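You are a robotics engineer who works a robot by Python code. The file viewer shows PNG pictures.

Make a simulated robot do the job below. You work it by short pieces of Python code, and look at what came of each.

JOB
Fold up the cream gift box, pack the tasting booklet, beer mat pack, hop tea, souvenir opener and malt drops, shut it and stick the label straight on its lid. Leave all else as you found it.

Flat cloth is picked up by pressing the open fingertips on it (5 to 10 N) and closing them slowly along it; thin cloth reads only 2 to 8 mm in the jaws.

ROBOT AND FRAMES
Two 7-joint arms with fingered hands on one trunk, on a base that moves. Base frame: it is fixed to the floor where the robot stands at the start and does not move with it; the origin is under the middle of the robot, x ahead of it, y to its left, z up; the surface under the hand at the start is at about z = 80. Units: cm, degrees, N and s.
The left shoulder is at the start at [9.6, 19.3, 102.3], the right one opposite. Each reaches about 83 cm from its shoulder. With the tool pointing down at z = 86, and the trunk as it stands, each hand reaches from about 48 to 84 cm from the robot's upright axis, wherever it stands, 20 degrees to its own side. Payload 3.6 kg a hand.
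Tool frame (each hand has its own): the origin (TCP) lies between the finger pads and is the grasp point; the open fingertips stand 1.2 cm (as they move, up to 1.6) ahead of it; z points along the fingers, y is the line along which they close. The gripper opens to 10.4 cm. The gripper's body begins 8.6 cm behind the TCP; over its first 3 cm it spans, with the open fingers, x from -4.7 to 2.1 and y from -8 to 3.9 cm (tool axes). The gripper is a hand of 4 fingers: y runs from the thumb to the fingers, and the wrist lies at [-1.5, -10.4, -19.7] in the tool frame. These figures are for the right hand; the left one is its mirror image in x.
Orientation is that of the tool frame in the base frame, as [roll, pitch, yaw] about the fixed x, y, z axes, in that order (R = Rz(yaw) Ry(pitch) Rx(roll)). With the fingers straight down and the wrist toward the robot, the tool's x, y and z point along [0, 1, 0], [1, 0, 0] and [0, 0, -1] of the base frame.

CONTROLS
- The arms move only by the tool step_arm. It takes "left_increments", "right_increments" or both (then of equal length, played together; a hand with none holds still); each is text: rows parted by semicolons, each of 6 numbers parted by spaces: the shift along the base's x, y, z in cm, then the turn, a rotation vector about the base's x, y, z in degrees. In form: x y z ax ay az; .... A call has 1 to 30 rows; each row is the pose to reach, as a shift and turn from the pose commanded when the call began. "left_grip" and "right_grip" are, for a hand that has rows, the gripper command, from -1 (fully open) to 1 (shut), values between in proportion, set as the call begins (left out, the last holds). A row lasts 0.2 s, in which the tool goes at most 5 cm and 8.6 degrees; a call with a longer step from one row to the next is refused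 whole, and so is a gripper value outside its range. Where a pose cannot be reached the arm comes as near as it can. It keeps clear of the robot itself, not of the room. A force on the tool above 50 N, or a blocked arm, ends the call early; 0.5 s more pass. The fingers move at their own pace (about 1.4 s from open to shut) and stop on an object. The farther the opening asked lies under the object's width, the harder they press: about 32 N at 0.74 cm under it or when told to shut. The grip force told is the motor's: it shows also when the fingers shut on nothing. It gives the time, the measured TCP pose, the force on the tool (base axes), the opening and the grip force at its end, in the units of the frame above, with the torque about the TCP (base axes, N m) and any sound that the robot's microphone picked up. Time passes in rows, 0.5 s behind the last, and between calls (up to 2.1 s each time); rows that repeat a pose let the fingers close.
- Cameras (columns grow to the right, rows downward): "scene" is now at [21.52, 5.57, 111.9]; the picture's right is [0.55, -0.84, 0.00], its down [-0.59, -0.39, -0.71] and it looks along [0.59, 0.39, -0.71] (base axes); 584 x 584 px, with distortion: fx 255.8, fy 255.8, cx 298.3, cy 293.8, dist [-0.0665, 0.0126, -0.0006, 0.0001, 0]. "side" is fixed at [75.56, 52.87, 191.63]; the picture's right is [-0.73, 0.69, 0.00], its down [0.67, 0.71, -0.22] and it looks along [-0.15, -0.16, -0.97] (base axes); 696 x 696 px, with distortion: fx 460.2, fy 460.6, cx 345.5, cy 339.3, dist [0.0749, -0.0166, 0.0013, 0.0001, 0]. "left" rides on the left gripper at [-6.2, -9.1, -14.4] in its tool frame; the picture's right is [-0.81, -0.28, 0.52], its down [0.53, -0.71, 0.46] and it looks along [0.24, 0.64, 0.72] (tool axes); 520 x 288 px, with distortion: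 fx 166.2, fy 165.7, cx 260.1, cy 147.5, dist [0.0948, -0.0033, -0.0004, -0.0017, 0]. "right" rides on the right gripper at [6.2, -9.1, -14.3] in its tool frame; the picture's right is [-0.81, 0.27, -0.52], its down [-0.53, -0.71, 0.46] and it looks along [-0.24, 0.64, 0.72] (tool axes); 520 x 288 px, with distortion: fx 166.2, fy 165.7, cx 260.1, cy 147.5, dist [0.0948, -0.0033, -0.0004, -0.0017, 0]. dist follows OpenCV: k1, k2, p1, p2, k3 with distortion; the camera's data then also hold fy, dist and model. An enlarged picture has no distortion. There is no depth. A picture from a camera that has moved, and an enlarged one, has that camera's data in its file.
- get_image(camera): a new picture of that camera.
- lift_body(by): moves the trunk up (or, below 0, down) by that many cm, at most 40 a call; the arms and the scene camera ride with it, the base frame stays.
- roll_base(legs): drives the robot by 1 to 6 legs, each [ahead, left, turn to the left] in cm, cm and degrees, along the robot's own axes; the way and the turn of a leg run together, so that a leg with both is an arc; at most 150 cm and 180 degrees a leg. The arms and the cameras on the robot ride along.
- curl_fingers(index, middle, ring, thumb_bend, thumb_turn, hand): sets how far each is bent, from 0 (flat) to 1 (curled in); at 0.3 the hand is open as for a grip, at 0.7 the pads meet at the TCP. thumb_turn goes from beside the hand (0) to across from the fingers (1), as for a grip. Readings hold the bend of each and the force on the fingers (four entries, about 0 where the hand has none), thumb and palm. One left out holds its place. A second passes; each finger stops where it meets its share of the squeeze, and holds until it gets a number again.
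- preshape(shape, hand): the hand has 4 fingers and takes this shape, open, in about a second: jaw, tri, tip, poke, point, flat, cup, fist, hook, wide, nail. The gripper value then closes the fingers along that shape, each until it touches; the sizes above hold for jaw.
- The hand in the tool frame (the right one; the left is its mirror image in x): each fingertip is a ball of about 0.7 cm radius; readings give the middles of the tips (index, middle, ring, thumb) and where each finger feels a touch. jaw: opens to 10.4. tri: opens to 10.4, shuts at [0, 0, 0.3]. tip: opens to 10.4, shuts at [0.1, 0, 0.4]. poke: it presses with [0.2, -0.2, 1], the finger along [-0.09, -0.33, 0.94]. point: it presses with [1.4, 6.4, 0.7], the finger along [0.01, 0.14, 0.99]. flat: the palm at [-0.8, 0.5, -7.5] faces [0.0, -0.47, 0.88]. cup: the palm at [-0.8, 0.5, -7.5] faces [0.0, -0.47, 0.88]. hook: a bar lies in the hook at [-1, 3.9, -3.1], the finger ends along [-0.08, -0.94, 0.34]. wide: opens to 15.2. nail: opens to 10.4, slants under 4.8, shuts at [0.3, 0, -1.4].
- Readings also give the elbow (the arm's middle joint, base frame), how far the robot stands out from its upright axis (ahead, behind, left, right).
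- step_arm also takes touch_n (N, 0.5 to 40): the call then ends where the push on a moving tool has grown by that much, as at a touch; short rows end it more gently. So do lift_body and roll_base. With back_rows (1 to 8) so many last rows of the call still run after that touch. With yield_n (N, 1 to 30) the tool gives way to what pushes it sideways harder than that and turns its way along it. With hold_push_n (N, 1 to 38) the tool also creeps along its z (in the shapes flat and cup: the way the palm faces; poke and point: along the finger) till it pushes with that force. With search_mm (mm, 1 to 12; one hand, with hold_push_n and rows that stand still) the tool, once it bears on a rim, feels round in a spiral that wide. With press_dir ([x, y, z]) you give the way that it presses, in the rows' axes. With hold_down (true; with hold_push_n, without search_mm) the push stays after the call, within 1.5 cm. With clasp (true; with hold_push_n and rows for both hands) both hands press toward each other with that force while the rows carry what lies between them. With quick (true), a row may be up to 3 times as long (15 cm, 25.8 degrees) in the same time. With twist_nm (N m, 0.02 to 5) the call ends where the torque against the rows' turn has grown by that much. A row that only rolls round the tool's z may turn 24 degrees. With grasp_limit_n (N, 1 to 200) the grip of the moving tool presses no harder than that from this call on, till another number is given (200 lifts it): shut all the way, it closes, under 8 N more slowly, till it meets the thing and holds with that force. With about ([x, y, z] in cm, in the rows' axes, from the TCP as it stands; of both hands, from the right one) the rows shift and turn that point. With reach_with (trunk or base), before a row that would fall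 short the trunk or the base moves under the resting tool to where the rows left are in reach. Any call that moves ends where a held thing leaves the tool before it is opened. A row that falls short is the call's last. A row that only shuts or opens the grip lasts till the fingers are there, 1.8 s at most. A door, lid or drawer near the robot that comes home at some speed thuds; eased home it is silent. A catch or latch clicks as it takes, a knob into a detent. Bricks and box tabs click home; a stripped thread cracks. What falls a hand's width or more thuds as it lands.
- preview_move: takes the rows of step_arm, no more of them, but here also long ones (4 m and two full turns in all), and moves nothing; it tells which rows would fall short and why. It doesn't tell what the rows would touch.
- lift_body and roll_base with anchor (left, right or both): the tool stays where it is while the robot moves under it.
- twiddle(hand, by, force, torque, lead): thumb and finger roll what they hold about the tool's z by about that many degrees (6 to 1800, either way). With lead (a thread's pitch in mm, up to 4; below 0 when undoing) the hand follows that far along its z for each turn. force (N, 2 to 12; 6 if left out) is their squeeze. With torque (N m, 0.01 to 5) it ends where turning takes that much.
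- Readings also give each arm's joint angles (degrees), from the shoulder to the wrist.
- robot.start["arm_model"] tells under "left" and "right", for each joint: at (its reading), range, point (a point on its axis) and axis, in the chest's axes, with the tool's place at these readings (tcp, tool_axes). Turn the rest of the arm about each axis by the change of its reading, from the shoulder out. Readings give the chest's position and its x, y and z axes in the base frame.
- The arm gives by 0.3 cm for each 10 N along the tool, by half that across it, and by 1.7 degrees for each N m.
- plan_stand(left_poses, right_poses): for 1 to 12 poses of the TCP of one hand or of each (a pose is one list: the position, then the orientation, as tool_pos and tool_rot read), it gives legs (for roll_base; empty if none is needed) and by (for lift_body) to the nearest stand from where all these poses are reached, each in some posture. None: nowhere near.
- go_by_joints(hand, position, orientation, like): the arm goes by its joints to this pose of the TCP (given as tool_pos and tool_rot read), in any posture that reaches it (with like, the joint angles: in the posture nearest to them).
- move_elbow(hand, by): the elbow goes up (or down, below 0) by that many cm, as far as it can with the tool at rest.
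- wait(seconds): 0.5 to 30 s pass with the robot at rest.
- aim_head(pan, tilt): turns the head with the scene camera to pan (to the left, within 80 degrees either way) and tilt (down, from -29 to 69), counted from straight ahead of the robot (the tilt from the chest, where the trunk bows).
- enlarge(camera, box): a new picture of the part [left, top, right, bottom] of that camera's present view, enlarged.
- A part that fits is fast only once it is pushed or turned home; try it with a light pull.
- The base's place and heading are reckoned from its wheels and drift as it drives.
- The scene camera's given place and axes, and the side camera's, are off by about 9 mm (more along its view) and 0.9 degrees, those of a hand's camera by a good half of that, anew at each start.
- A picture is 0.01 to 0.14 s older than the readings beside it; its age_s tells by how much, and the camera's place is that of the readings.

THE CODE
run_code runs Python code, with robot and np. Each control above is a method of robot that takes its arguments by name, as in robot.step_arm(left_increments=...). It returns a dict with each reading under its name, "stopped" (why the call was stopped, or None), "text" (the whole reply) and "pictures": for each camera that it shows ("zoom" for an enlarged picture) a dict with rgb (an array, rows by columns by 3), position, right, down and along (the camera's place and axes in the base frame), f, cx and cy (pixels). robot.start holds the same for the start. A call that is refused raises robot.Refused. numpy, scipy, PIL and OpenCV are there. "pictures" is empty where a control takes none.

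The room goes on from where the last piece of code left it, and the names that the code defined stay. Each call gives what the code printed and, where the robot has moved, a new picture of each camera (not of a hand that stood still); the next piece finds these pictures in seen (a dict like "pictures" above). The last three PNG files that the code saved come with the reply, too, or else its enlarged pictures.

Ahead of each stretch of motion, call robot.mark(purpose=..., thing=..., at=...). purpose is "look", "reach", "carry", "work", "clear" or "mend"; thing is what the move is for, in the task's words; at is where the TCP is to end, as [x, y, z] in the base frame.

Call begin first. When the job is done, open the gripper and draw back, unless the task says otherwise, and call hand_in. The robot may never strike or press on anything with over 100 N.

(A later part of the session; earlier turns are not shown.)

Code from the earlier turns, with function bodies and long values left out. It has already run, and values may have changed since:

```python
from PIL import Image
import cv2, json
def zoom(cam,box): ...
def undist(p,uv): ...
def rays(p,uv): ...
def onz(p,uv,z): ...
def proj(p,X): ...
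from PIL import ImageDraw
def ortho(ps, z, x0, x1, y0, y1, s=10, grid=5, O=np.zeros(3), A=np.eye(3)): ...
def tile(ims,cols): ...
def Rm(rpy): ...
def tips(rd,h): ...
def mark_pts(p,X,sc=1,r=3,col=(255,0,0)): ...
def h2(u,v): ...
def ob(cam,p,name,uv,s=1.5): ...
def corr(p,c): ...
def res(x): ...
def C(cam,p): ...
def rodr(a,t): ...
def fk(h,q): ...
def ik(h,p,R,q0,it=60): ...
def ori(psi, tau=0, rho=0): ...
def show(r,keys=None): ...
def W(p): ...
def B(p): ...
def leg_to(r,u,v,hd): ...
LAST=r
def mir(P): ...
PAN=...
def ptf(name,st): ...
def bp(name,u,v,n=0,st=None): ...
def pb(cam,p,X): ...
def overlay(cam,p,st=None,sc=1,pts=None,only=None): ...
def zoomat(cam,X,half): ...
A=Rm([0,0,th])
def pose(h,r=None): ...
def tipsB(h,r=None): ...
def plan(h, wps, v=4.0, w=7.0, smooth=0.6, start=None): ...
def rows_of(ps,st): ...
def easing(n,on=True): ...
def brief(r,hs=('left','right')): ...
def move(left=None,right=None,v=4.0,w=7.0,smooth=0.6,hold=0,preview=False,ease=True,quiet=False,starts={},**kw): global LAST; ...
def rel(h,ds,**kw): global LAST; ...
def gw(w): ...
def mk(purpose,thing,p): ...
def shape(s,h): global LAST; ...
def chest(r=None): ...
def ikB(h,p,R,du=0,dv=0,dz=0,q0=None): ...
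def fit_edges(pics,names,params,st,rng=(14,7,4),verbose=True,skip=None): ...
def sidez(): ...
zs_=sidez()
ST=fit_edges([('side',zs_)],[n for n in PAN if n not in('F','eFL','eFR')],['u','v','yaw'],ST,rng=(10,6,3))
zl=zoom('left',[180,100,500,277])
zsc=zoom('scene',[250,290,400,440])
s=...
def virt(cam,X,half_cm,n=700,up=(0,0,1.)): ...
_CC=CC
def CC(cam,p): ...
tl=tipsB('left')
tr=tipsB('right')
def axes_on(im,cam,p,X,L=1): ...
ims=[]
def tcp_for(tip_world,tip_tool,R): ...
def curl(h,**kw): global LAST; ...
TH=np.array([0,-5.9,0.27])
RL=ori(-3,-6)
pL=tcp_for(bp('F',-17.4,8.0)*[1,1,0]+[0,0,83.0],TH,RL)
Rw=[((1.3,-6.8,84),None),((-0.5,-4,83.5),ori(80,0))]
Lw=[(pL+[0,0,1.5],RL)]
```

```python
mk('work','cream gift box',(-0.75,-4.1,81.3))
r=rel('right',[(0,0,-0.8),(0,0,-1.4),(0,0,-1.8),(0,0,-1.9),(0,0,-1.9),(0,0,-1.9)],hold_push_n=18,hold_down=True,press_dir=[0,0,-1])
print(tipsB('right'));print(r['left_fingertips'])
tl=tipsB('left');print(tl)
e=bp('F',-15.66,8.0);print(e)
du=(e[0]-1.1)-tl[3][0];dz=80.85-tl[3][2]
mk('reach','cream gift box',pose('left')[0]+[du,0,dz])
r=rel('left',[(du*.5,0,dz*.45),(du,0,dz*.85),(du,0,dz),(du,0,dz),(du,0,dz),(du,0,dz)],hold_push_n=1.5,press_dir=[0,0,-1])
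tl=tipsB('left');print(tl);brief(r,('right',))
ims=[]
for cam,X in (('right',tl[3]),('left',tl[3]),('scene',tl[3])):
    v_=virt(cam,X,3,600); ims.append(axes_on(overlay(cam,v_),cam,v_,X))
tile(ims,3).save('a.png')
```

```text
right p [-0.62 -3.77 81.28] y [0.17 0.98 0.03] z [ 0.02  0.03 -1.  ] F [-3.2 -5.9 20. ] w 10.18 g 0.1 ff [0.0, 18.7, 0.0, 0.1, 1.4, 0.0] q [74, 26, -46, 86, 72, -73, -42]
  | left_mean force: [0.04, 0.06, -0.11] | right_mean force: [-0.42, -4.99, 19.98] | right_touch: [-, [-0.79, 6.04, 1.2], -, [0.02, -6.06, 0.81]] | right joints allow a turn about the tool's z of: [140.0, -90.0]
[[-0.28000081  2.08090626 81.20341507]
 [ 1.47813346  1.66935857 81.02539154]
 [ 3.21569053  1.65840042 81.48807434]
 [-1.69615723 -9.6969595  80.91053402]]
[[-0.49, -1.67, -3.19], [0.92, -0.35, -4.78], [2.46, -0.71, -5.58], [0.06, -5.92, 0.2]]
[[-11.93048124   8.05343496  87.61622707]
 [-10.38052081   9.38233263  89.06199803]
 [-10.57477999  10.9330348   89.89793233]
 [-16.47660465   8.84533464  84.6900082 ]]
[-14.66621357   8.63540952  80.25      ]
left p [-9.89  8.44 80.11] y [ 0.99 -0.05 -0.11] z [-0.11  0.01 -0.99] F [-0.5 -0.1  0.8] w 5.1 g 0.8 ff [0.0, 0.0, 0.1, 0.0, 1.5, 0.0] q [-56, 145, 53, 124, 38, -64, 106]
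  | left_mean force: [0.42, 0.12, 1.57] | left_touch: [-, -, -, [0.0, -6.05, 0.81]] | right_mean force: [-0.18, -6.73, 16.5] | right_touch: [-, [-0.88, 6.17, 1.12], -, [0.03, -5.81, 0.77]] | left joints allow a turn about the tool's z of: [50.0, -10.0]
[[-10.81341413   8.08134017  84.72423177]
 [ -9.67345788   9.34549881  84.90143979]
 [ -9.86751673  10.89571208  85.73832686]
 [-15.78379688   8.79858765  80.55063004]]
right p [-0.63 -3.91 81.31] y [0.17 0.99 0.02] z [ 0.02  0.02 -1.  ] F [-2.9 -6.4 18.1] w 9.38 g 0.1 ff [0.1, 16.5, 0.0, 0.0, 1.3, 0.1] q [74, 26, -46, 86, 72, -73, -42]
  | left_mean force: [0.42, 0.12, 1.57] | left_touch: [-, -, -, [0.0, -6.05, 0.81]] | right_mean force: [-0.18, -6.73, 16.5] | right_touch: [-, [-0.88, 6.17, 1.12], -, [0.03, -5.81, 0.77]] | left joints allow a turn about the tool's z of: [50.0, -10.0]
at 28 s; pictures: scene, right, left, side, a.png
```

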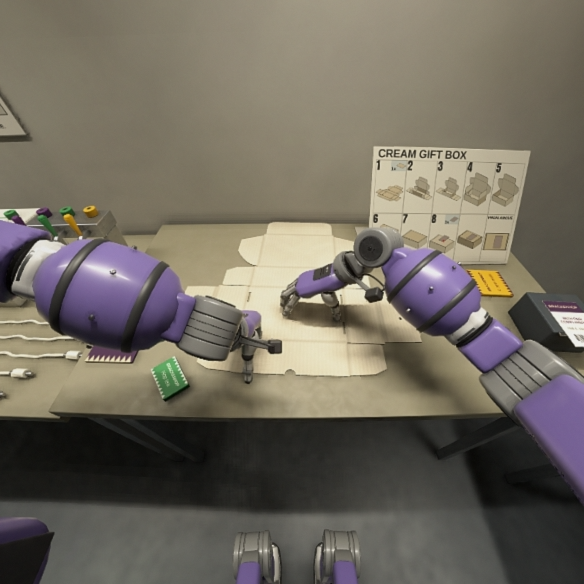

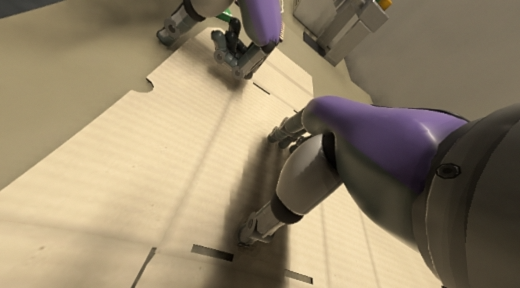

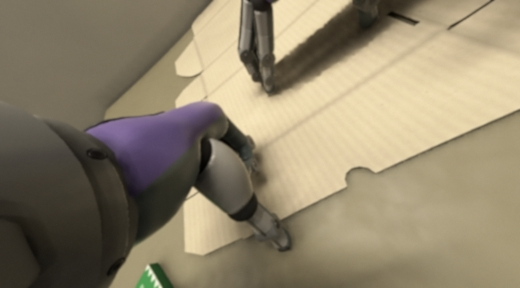

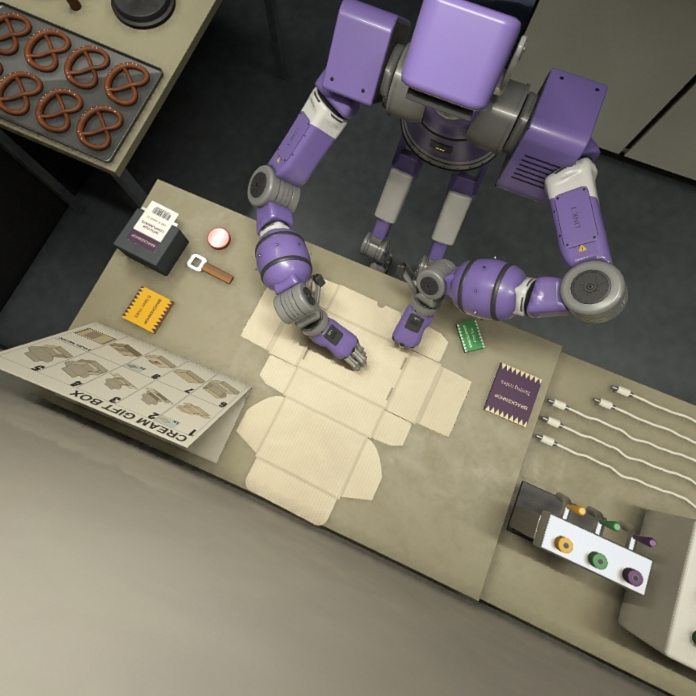

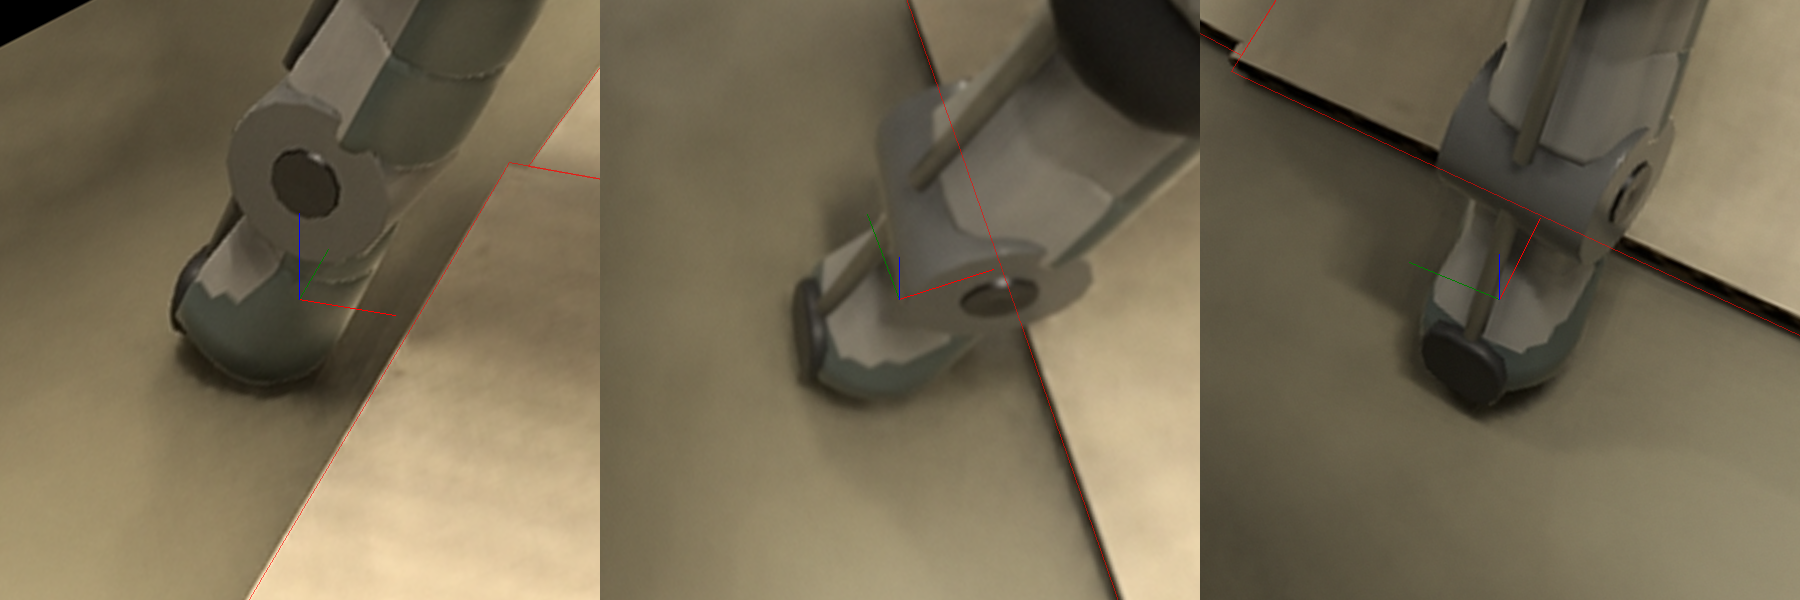

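```python
mk('work','cream gift box',(-8.8,8.4,80.1))
r=rel('left',[(0.25*i,-0.012*i,0) for i in range(1,8)],touch_n=5.5)
tl=tipsB('left');print(tl[3],r['left_fingertips'][3]);brief(r,('right',))
ims=[]
for cam,X in (('right',tl[3]),('left',tl[3]),('scene',tl[3])):
    v_=virt(cam,X,3,600); ims.append(axes_on(overlay(cam,v_),cam,v_,X))
tile(ims,3).save('a.png')
ST=fit_edges([('side',sidez())],[n for n in PAN if n not in('F','eFL','eFR')],['u','v','yaw'],ST,rng=(10,6,3))
```

```text
left p [-8.18  8.29 80.18] y [ 0.99 -0.05 -0.11] z [-0.11  0.01 -0.99] F [-2.9  0.7  2.2] w 5.34 g 1.4 ff [0.1, 0.1, 0.0, 0.1, 2.7, 0.0] q [-55, 146, 53, 121, 40, -62, 104]
  | left_touch: [-, -, -, [-0.06, -6.26, 0.58]] | right_touch: [-, [-0.77, 6.29, 1.13], -, [0.3, -6.34, 0.78]] | left joints allow a turn about the tool's z of: [50.0, -10.0]
[-14.63385261   8.61886995  80.8820122 ] [0.01, -6.5, 0.0]
right p [-0.56 -3.89 81.31] y [0.17 0.98 0.02] z [ 0.02  0.02 -1.  ] F [-0.8 -3.3 18.1] w 9.22 g 0.0 ff [0.0, 14.1, 0.0, 0.0, 3.7, 0.1] q [74, 26, -46, 86, 72, -73, -42]
  | left_touch: [-, -, -, [-0.06, -6.26, 0.58]] | right_touch: [-, [-0.77, 6.29, 1.13], -, [0.3, -6.34, 0.78]] | left joints allow a turn about the tool's z of: [50.0, -10.0]
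{'u': 0.6, 'v': -0.1, 'yaw': -2.76} n 238 inl 216
at 31 s; pictures: scene, left, side, a.png
```

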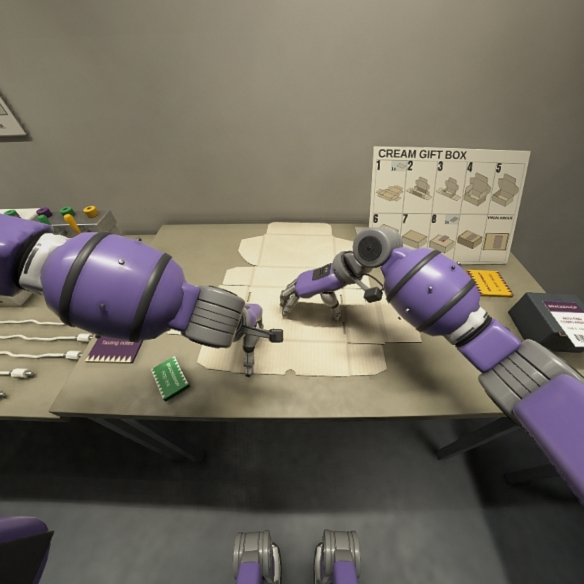

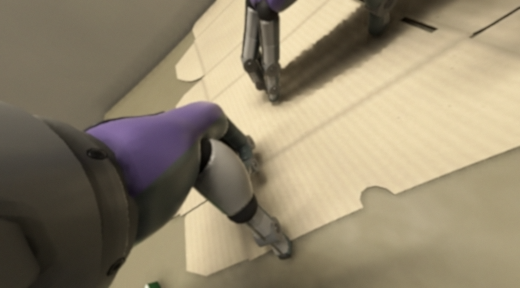

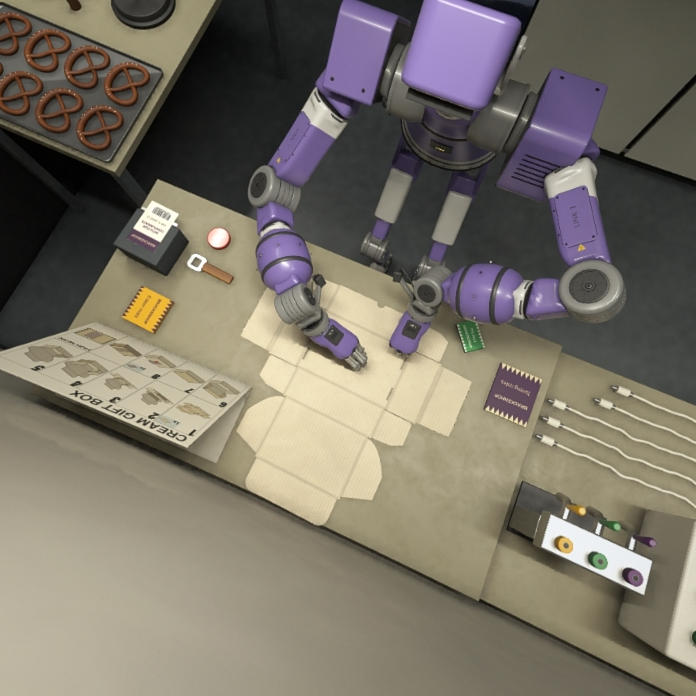

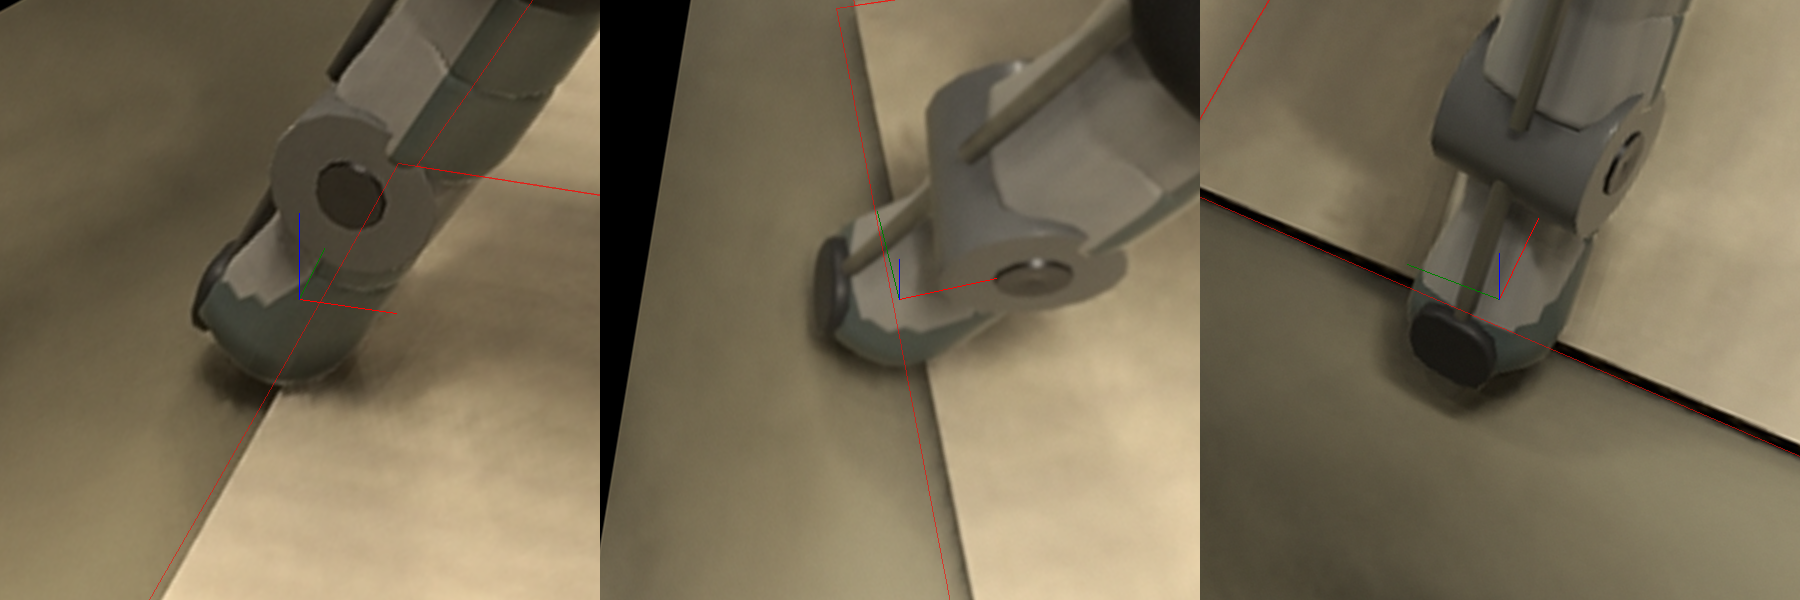

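```python
TN=np.array([-0.05,-2.88,-1.5])
RN=ori(-2.8,4.5)
e=bp('F',-15.66,8.0)
p1=tcp_for([e[0]-1.1,e[1],83.6],TN,RN)
mk('mend','cream gift box',p1)
move(left=[(pose('left')[0]+[-0.8,0,1.8],None),(p1,RN)],v=1.5,left_grip=gw(4.2),hold=3)
print(LAST['left_shape'],LAST['left_fingertips'],LAST['left_bend'])
```

```text
left p [-12.59   8.55  82.4 ] y [ 1.   -0.05  0.08] z [ 0.08 -0.   -1.  ] F [0.  0.5 0.2] w 4.22 g 0.1 ff [0.0, 0.0, 0.0, 0.0, 0.0, 0.0] q [-57, 144, 51, 137, 22, -79, 118]
right p [-0.6  -3.8  81.28] y [0.17 0.98 0.02] z [ 0.01  0.02 -1.  ] F [-1.2 -1.  18.2] w 9.17 g 0.0 ff [0.0, 14.0, 0.1, 0.0, 2.9, 0.0] q [74, 26, -46, 86, 72, -73, -42]
  | left_mean force: [-0.01, -0.09, 0.22] | right_mean force: [0.23, -1.36, 17.08] | right_touch: [-, [-0.83, 6.21, 1.09], -, [0.37, -6.24, 0.78]] | left joints allow a turn about the tool's z of: [150.0, -10.0]
nail [[-0.05, 2.84, -1.33], [0.92, -0.35, -4.78], [2.46, -0.7, -5.45], [-0.17, -2.9, -1.46]] [0.63, 0.93, 0.95, 0.42, 1.0]
at 34 s; pictures: scene, left, side
```

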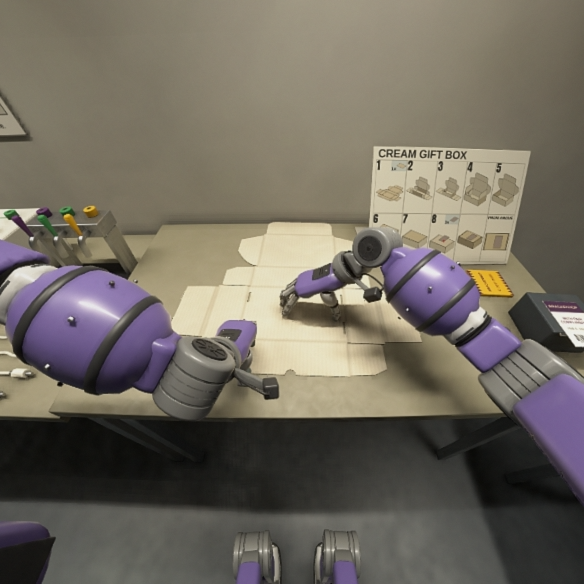

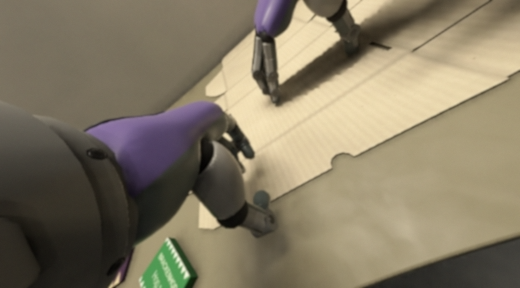

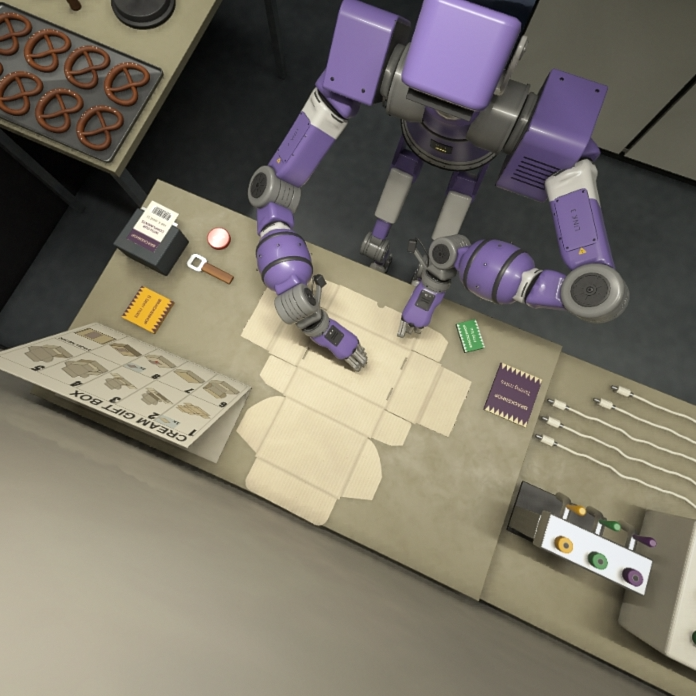

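```python
tl=tipsB('left');dz=80.75-tl[3][2];du=e[0]-1.0-tl[3][0]
mk('work','cream gift box',pose('left')[0]+[du+1.2,0,dz])
r=rel('left',[(du*.5,0,dz*.5),(du,0,dz*.9),(du,0,dz),(du,0,dz),(du,0,dz),(du,0,dz)],hold_push_n=4,press_dir=[0,0,-1])
print(tipsB('left')[[0,3]],r['left_fingertips'][3])
r=rel('left',[(0.25*i,-0.012*i,0) for i in range(1,6)]+[(1.25,-0.06,0)]*3,touch_n=10)
tl=tipsB('left');print(tl[[0,3]],r['left_fingertips'][3]);brief(r,('right',))
ims=[]
for cam,X in (('right',tl[3]),('left',tl[3])):
    v_=virt(cam,X,3,700); ims.append(axes_on(overlay(cam,v_),cam,v_,X))
tile(ims,2).save('a.png')
ST=fit_edges([('side',sidez())],[n for n in PAN if n not in('F','eFL','eFR')],['u','v','yaw'],ST,rng=(10,6,3));print(bp('F',-15.66,8.0))
```

```text
left p [-12.79   8.68  79.54] y [ 1.   -0.05  0.08] z [ 0.08 -0.   -1.  ] F [-0.2  0.2  3.9] w 4.22 g 0.0 ff [0.0, 0.0, 0.0, 0.1, 3.2, 0.1] q [-61, 145, 49, 134, 18, -78, 119]
  | left_mean force: [-0.38, -0.24, 6.63] | left_touch: [-, -, -, [0.23, -3.05, -0.67]] | right_mean force: [0.46, -2.28, 17.87] | right_touch: [-, [-0.8, 6.24, 1.16], -, [0.26, -6.12, 0.93]] | left joints allow a turn about the tool's z of: [150.0, -10.0]
[[-10.08140146   8.43021826  81.14785307]
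 [-15.80472655   8.64797275  80.75717035]] [-0.17, -2.9, -1.46]
left p [-11.9    8.52  79.43] y [ 1.   -0.05  0.08] z [ 0.08 -0.   -1.  ] F [-9.6  1.1  5.7] w 4.24 g 0.0 ff [0.0, 0.1, 0.0, 0.0, 12.6, 0.0] q [-61, 145, 50, 132, 19, -76, 118]
  | left_mean force: [-8.31, -2.18, 6.68] | left_touch: [-, -, -, [0.1, -2.79, -0.67]] | right_mean force: [1.12, -1.56, 17.29] | right_touch: [-, [-0.83, 6.24, 1.06], -, [0.32, -6.23, 0.76]] | left joints allow a turn about the tool's z of: [140.0, -10.0]
[[ -9.18649372   8.2564086   81.02360297]
 [-15.01186908   8.51923371  80.68518781]] [-0.15, -3.0, -1.49]
right p [-0.58 -3.8  81.3 ] y [0.17 0.98 0.02] z [ 0.02  0.02 -1.  ] F [ 0.6 -1.4 18.7] w 9.2 g 0.0 ff [0.0, 14.9, 0.1, 0.0, 3.2, 0.0] q [74, 26, -46, 86, 72, -73, -42]
  | left_mean force: [-8.31, -2.18, 6.68] | left_touch: [-, -, -, [0.1, -2.79, -0.67]] | right_mean force: [1.12, -1.56, 17.29] | right_touch: [-, [-0.83, 6.24, 1.06], -, [0.32, -6.23, 0.76]] | left joints allow a turn about the tool's z of: [140.0, -10.0]
{'u': 0.7, 'v': -0.11, 'yaw': -3.02} n 239 inl 217
[-14.51257648   8.70506953  80.25      ]
at 39 s; pictures: scene, left, side, a.png
```

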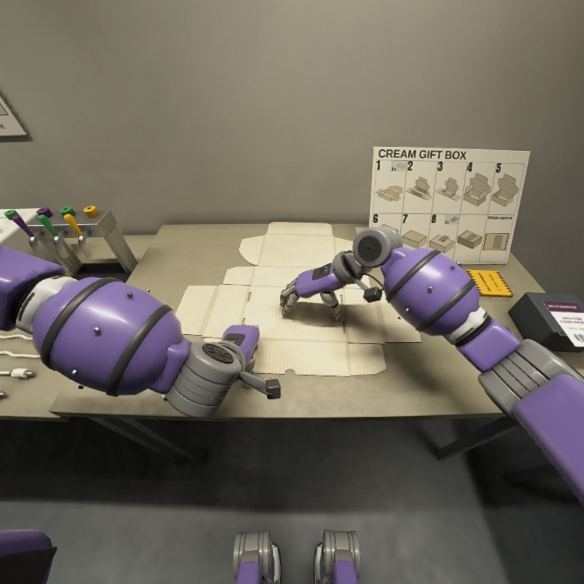

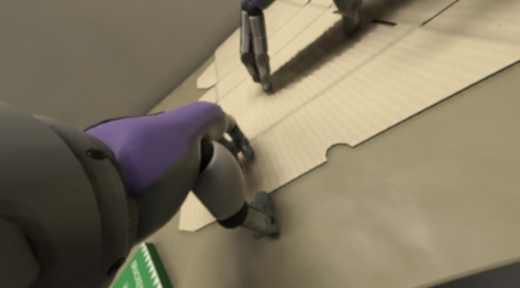

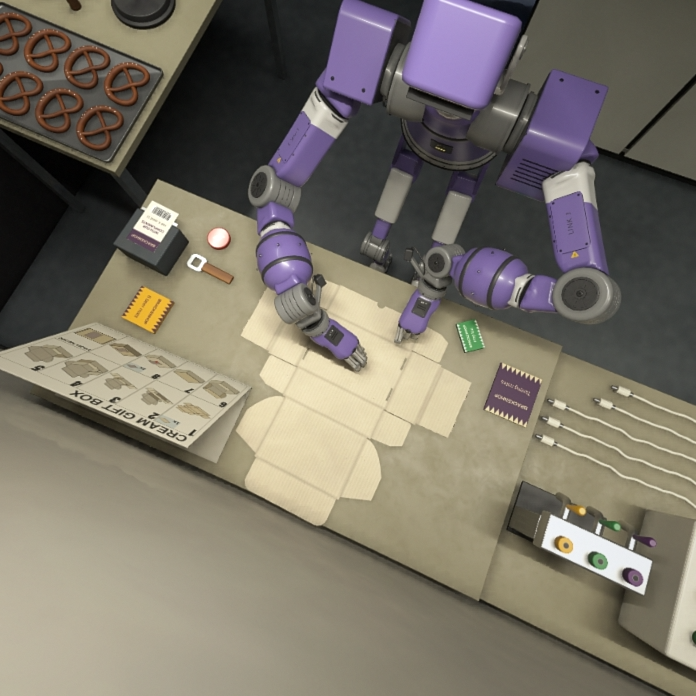

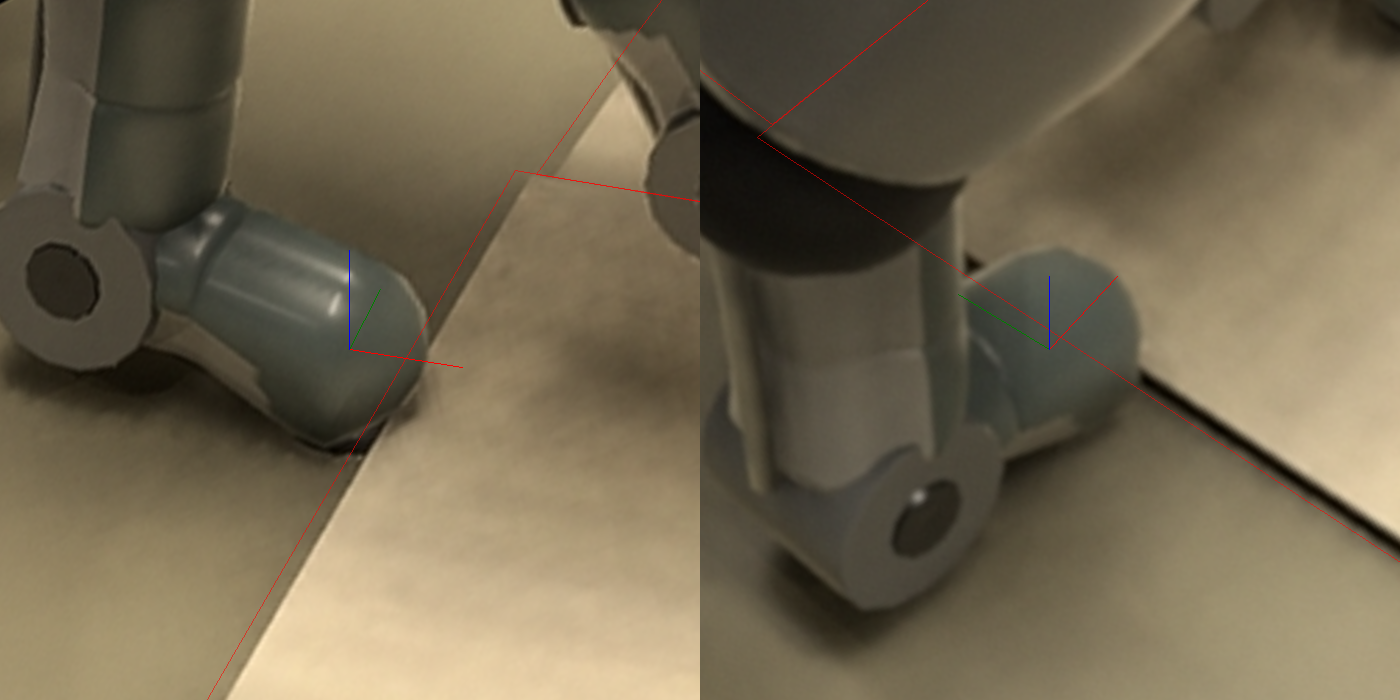

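```python
ds=[(0.03,0,0.2)]
for a,dr in ((2.5,0.05),(6,0.08),(11,0.1),(17,0.1),(24,0.1),(31,0.1),(38,0.1),(45,0.08),(50,0.05)):
    a0=np.radians(-1.1);a=np.radians(a)+a0
    x=7.8*np.cos(a0)-(7.8-dr)*np.cos(a); ds.append((x,-0.05*x,0.12+(7.8-dr)*np.sin(a)-7.8*np.sin(a0)))
mk('work','cream gift box',pose('left')[0]+ds[-1])
r=rel('left',ds+[ds[-1]]*2)
tl=tipsB('left');print(tl[[0,3]],r['left_fingertips'][3]);brief(r,('right',))
ims=[]
for cam,X in (('right',tl[3]-[0,0,2]),('left',tl[3])):
    v_=virt(cam,X,6,700); ims.append(axes_on(overlay(cam,v_),cam,v_,X))
tile(ims,2).save('a.png')
```

```text
left p [-8.82  8.35 85.6 ] y [ 1.   -0.05  0.08] z [ 0.08 -0.   -1.  ] F [ 0.2 -0.4  0.3] w 4.18 g 0.0 ff [0.1, 0.0, 0.0, 0.0, 0.1, 0.1] q [-51, 143, 54, 133, 30, -73, 112]
  | left_mean force: [0.15, 0.1, -0.01] | right_mean force: [1.82, 0.11, 18.5] | right_touch: [-, [-0.82, 6.15, 1.0], -, [0.35, -6.1, 0.9]] | left joints allow a turn about the tool's z of: [60.0, -20.0]
[[ -6.16762221   8.14644006  87.11248997]
 [-11.8528665    8.32215759  86.84543066]] [-0.17, -2.92, -1.49]
right p [-0.45 -3.76 81.21] y [0.18 0.98 0.02] z [ 0.02  0.02 -1.  ] F [ 1.6 -1.9 18.2] w 9.35 g 0.0 ff [0.0, 15.1, 0.1, 0.1, 3.7, 0.0] q [74, 26, -46, 86, 72, -73, -41]
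  | left_mean force: [0.15, 0.1, -0.01] | right_mean force: [1.82, 0.11, 18.5] | right_touch: [-, [-0.82, 6.15, 1.0], -, [0.35, -6.1, 0.9]] | left joints allow a turn about the tool's z of: [60.0, -20.0]
at 42 s; pictures: scene, left, side, a.png
```

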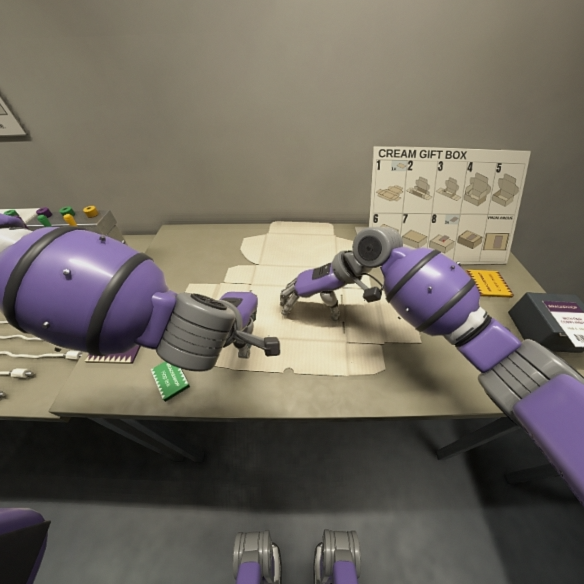

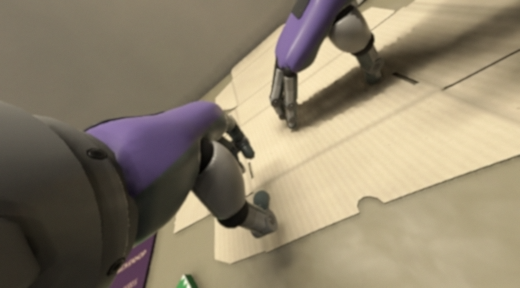

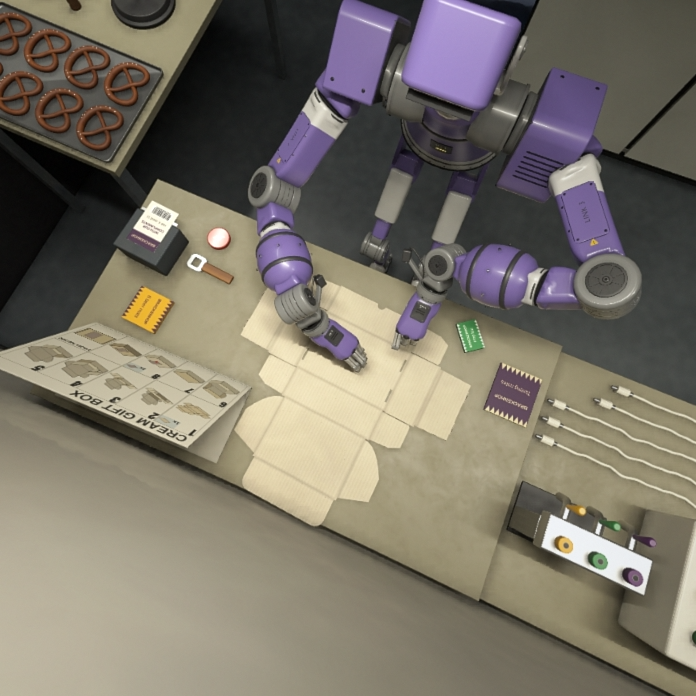

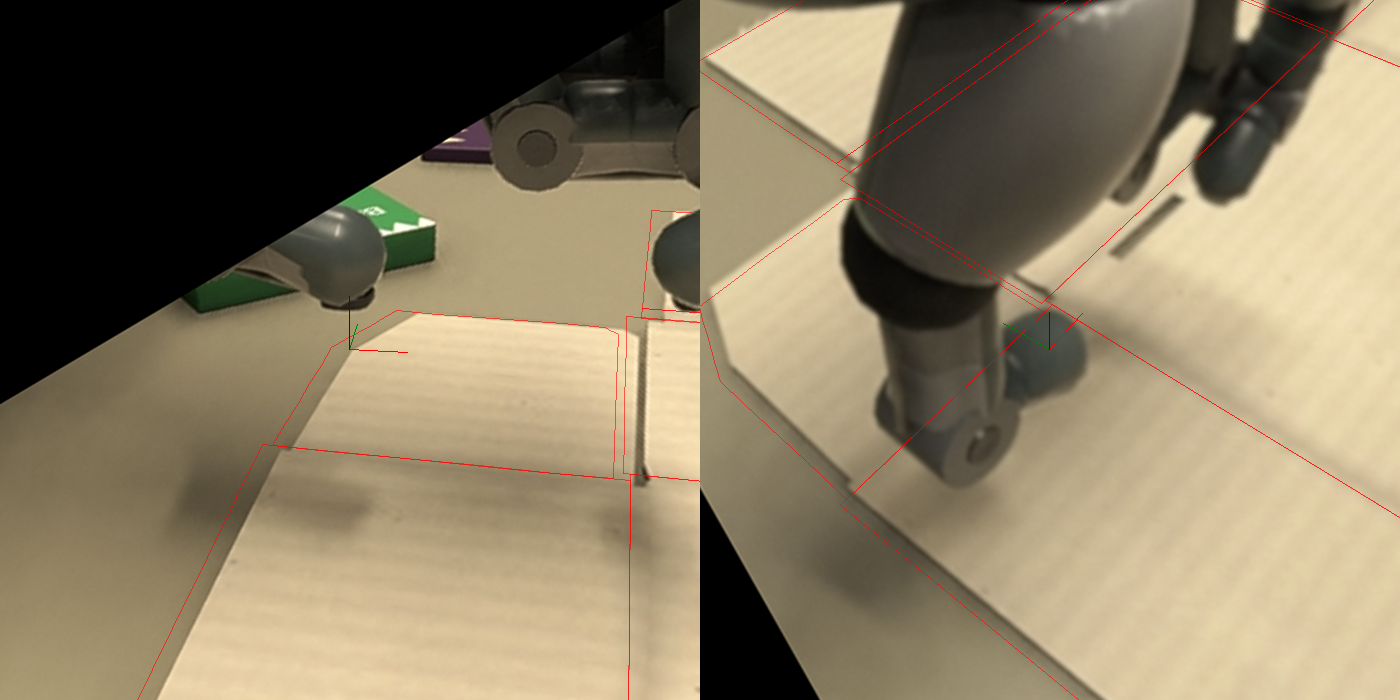

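```python
ST=fit_edges([('side',sidez())],[n for n in PAN],['u','v','yaw'],ST,rng=(10,6,3))
FT=np.array([1.0,10.6,-2.6])
tests=[('left',(-13,8,79),ori(-80,22)),('left',(-8,8,86),ori(-80,22)),('left',(13,10,81),ori(-90,15)),('left',(8,10,86),ori(-90,15)),('left',(13,10,81),ori(-75,15)),('left',(-8,22,78),ori(-70,20)),('left',(0,13,86),ori(-90,10)),('left',(0,10,94),ori(-90,10)),('left',(0,6,88),ori(-90,0))]
for dz,dx in ((0,0),(-8,1.5)):
  for D in (44,47,50,54):
    out=[]
    for h,p,R in tests:
        q,e,mg,pts=ikB(h,tcp_for(p,FT,R),R,53.6-D+dx,0,dz); out.append('%4d'%mg if e<0.3 else ' X%2d'%min(e,99))
    print(dz,D,' '.join(out))
ims=[];IT={}
for cam in ('side','scene','left','right'):
    v_=virt(cam,(-16,24,81),7,600); IT[cam]=v_; ims.append(v_['rgb'])
tile(ims,2).save('a.png')
```

```text
{'u': 0.96, 'v': -0.11, 'yaw': -3.93} n 303 inl 272
0 44   30   26   30   33   42   39   36   35   35
0 47   34   31    6   31   40   39   34   34   37
0 50   39   37  X 2   28   39   39   33   32   36
0 54   44   42  X 6  X 0  X 0   38   30   30   34
-8 44   15   14   30   32   40   33   34   32   28
-8 47   19   19   28   30   39   37   32   31   34
-8 50   24   25   24   28   38   38   31   30   33
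-8 54   31   33  X 2   25   36   38   29   28   32
at 47 s; pictures: a.png
```

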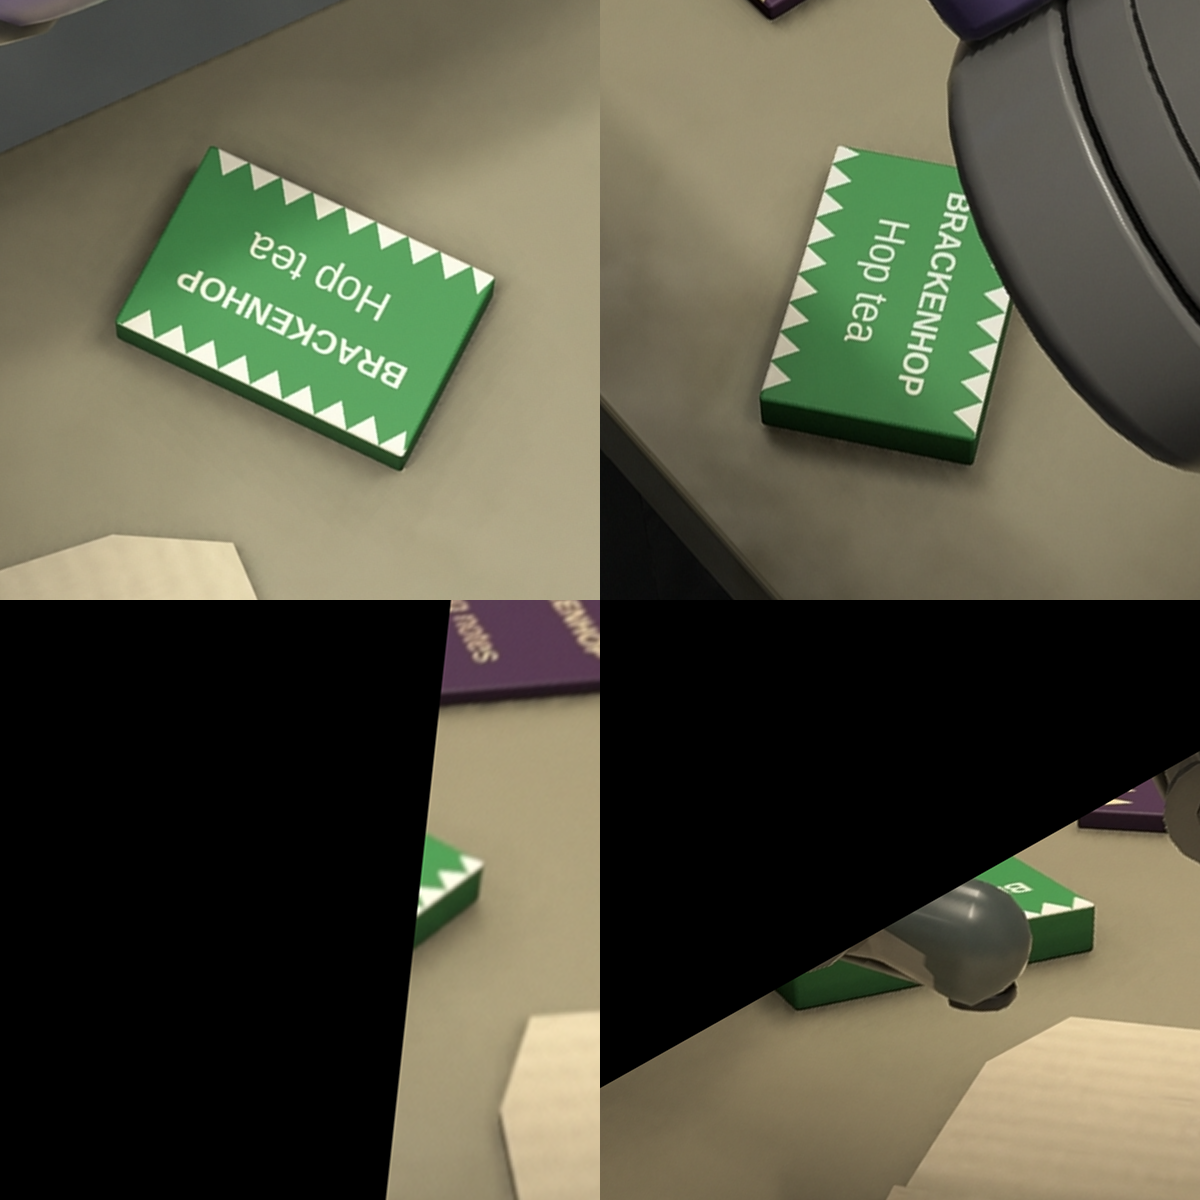

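```python
def onzB(cam,p,uv,z): return np.array([B(x) for x in onz(CC(cam,p),uv,z)])
c=onzB('side',IT['side'],[(213,146),(495,279),(405,455),(117,322)],81.25);print(np.round(c,2))
c2=onzB('scene',IT['scene'],[(239,146),(161,394),(376,436)],81.25);print(np.round(c2,2))
cen=c.mean(0);sh=(c[3]-c[0]+c[2]-c[1])/2;psi=np.degrees(np.arctan2(sh[1],sh[0]));print(cen,np.linalg.norm(sh),psi)
Rg=ori(psi,0); pg=tcp_for([cen[0],cen[1],81.7],[0.6,0,0],Rg)
Lw=[(pg+[2,-3,5],ori(psi*0.8,0)),(pg+[0,0,2.5],Rg),(pg+[0,0,0.8],Rg,1.5)]
r=move(left=Lw,preview=True)
if 'every row' in r['text']:
    mk('reach','hop tea',pg)
    shape('jaw','left')
    move(left=Lw,left_grip=gw(7.0))
    print(tipsB('left'),LAST['left_fingertips'])
    tile([overlay(cam,virt(cam,cen,7,600),pts=np.vstack([c,tipsB('left')]),only=[]) for cam in ('left','scene')],2).save('a.png')
```

```text
[[-20.28  23.85  81.25]
 [-14.34  28.27  81.25]
 [-11.41  24.43  81.25]
 [-17.31  19.91  81.25]]
[[-14.34  28.29  81.25]
 [-20.18  23.88  81.25]
 [-17.17  19.92  81.25]]
[-15.83577423  24.11643493  81.25      ] 4.882825589064367 -52.894825931104606
10 rows: every row is in reach
left fingertips at the last pose, as now bent (base frame): [[36.4, 54.4, 83.7], [34.1, 56.8, 87.1], [34.6, 58.4, 87.9], [31.4, 57.2, 83.9]]
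left jaw [[-0.56, 5.71, 0.27], [1.13, 5.71, 0.35], [2.57, 5.21, 0.24], [-0.14, -5.91, 0.22]] [0.32, 0.32, 0.36, 0.31, 0.97] 9.98
left p [-16.38  23.85  82.38] y [ 0.6 -0.8 -0. ] z [ 0.  0. -1.] F [-0.7  0.2  0.1] w 6.84 g 0.0 ff [0.1, 0.1, 0.0, 0.0, 0.0, 0.0] q [-14, 120, -1, 128, 43, -2, 37]
right p [-0.42 -3.73 81.18] y [0.18 0.98 0.02] z [ 0.02  0.02 -1.  ] F [ 1.9  0.6 17.4] w 9.2 g 0.1 ff [0.0, 13.4, 0.1, 0.1, 4.5, 0.0] q [74, 26, -46, 86, 72, -73, -41]
  | right_touch: [-, [-0.85, 6.18, 1.12], -, [0.26, -6.14, 0.84]] | left joints allow a turn about the tool's z of: [290.0, -140.0]
[[-14.31084513  20.14949088  81.99898829]
 [-12.96744821  21.0751523   82.04183311]
 [-11.60826558  22.01272109  82.21471265]
 [-19.01865051  27.27042099  82.11991313]] [[-0.58, 4.2, 0.38], [1.05, 4.27, 0.34], [2.7, 4.34, 0.17], [-0.05, -4.32, 0.26]]
at 53 s; pictures: scene, left, side, a.png
```

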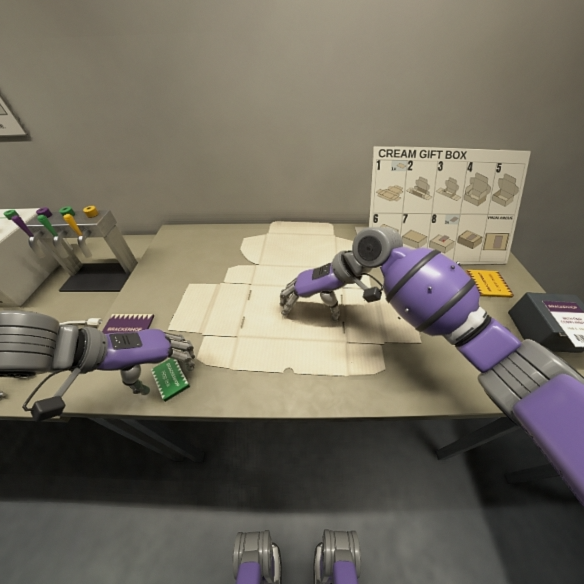

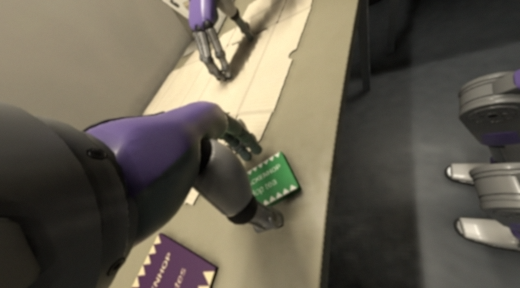

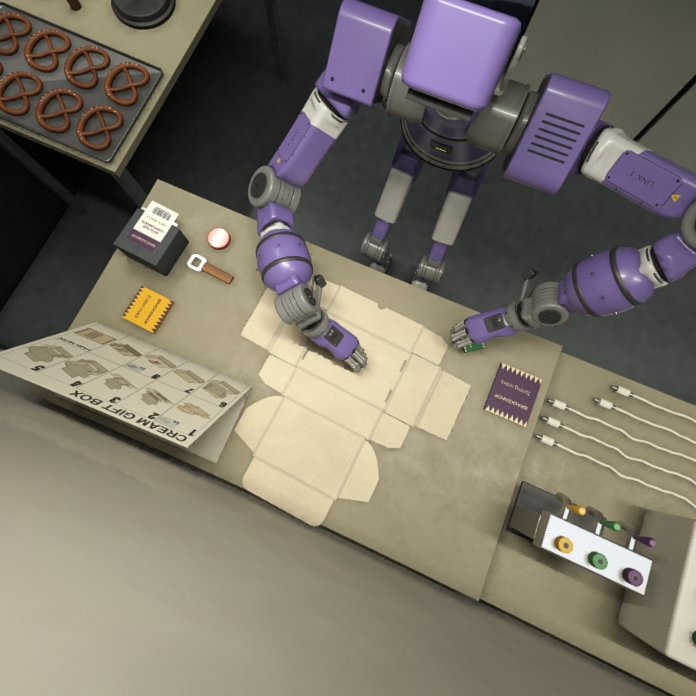

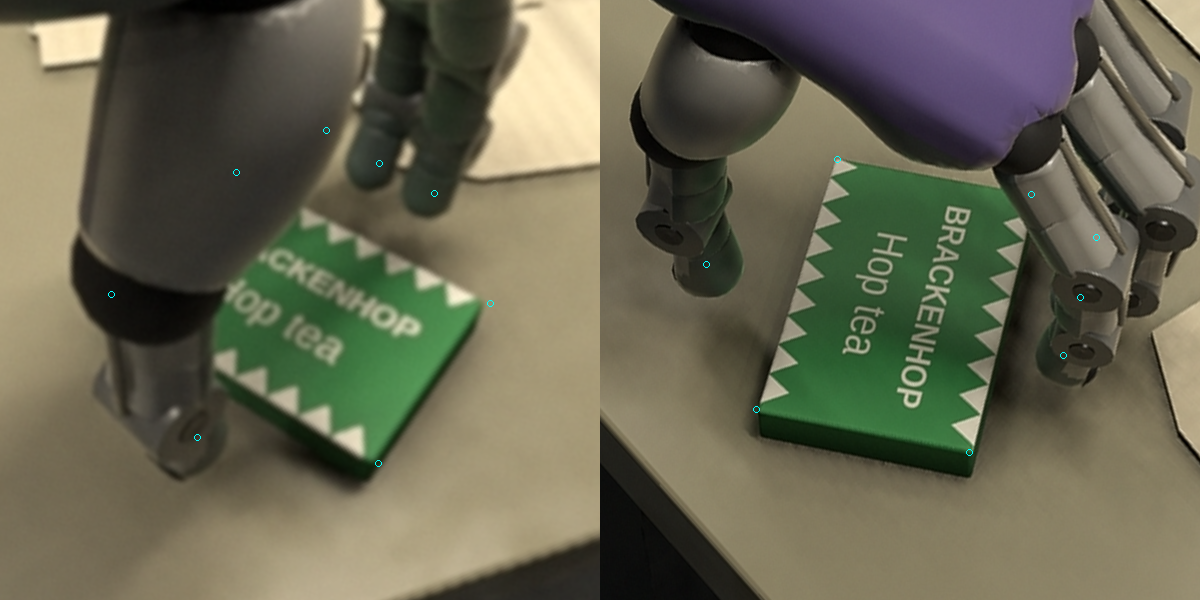

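```python
r=rel('left',[(0,0,-0.7),(0,0,-1.05)])
r=rel('left',[(0,0,0)],left_grip=gw(3.5),grasp_limit_n=12)
pz=pose('left')[0][2]
if 4.0<r['left_gripper_width']<5.3:
    Rp=ori(-20,0); pp=np.array([10,35,pz+0.1])
    Lw=[(pose('left')[0]+[0.5,0,4],None,2.5),(pp+[-1,0,4],Rp),(pp+[0,0,0.6],Rp,2)]
    r=move(left=Lw,preview=True)
    if 'every row' in r['text']:
        mk('carry','hop tea',pp)
        move(left=Lw)
```

```text
left p [-16.29  23.73  81.31] y [ 0.6 -0.8 -0. ] z [ 0.  0. -1.] F [ 0.2  0.5 -0.7] w 6.84 g 0.0 ff [0.0, 0.0, 0.1, 0.0, 0.0, 0.0] q [-18, 119, 2, 127, 42, -4, 36]
  | right_touch: [-, [-0.82, 6.16, 1.09], -, [0.31, -6.03, 0.89]] | left joints allow a turn about the tool's z of: [290.0, -140.0]
left p [-16.2   23.72  81.21] y [ 0.6 -0.8 -0. ] z [ 0.  0. -1.] F [-0.4 -1.   0.4] w 4.4 g 12.2 ff [6.5, 3.9, 1.1, 0.1, 11.5, 0.1] q [-18, 119, 2, 126, 42, -4, 36]
  | left_mean force: [0.22, 0.12, 0.35] | left_touch: [[-0.59, 2.33, 0.39], [1.11, 2.39, 0.35], [2.7, 2.27, 0.12], [-0.1, -2.56, 0.32]] | right_mean force: [1.82, 0.32, 18.48] | right_touch: [-, [-0.83, 6.22, 1.17], -, [0.37, -6.2, 0.81]] | left joints allow a turn about the tool's z of: [290.0, -140.0]
12 rows: every row is in reach
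left fingertips at the last pose, as now bent (base frame): [[56.5, 76.1, 81.7], [56.4, 77.8, 81.7], [56.4, 79.5, 82.1], [50.5, 76.3, 81.8]]
left p [ 9.86 35.21 82.07] y [ 0.94 -0.34 -0.  ] z [-0.  0. -1.] F [-0.3 -1.1  0. ] w 4.31 g 11.9 ff [6.2, 4.1, 1.4, 0.0, 11.7, 0.1] q [-43, 147, 9, 66, 34, 20, 97]
right p [-0.42 -3.76 81.2 ] y [0.18 0.98 0.02] z [ 0.02  0.02 -1.  ] F [ 1.1  0.6 19.1] w 9.18 g 0.0 ff [0.1, 14.4, 0.1, 0.1, 4.5, 0.0] q [74, 26, -46, 86, 72, -73, -42]
  | left_touch: [[-0.57, 2.44, 0.33], [1.14, 2.37, 0.34], [2.82, 2.3, 0.14], [0.05, -2.62, 0.35]] | right_touch: [-, [-0.83, 6.27, 1.16], -, [0.41, -6.23, 0.8]] | left joints allow a turn about the tool's z of: [30.0, -10.0]
at 60 s; pictures: scene, left, side
```

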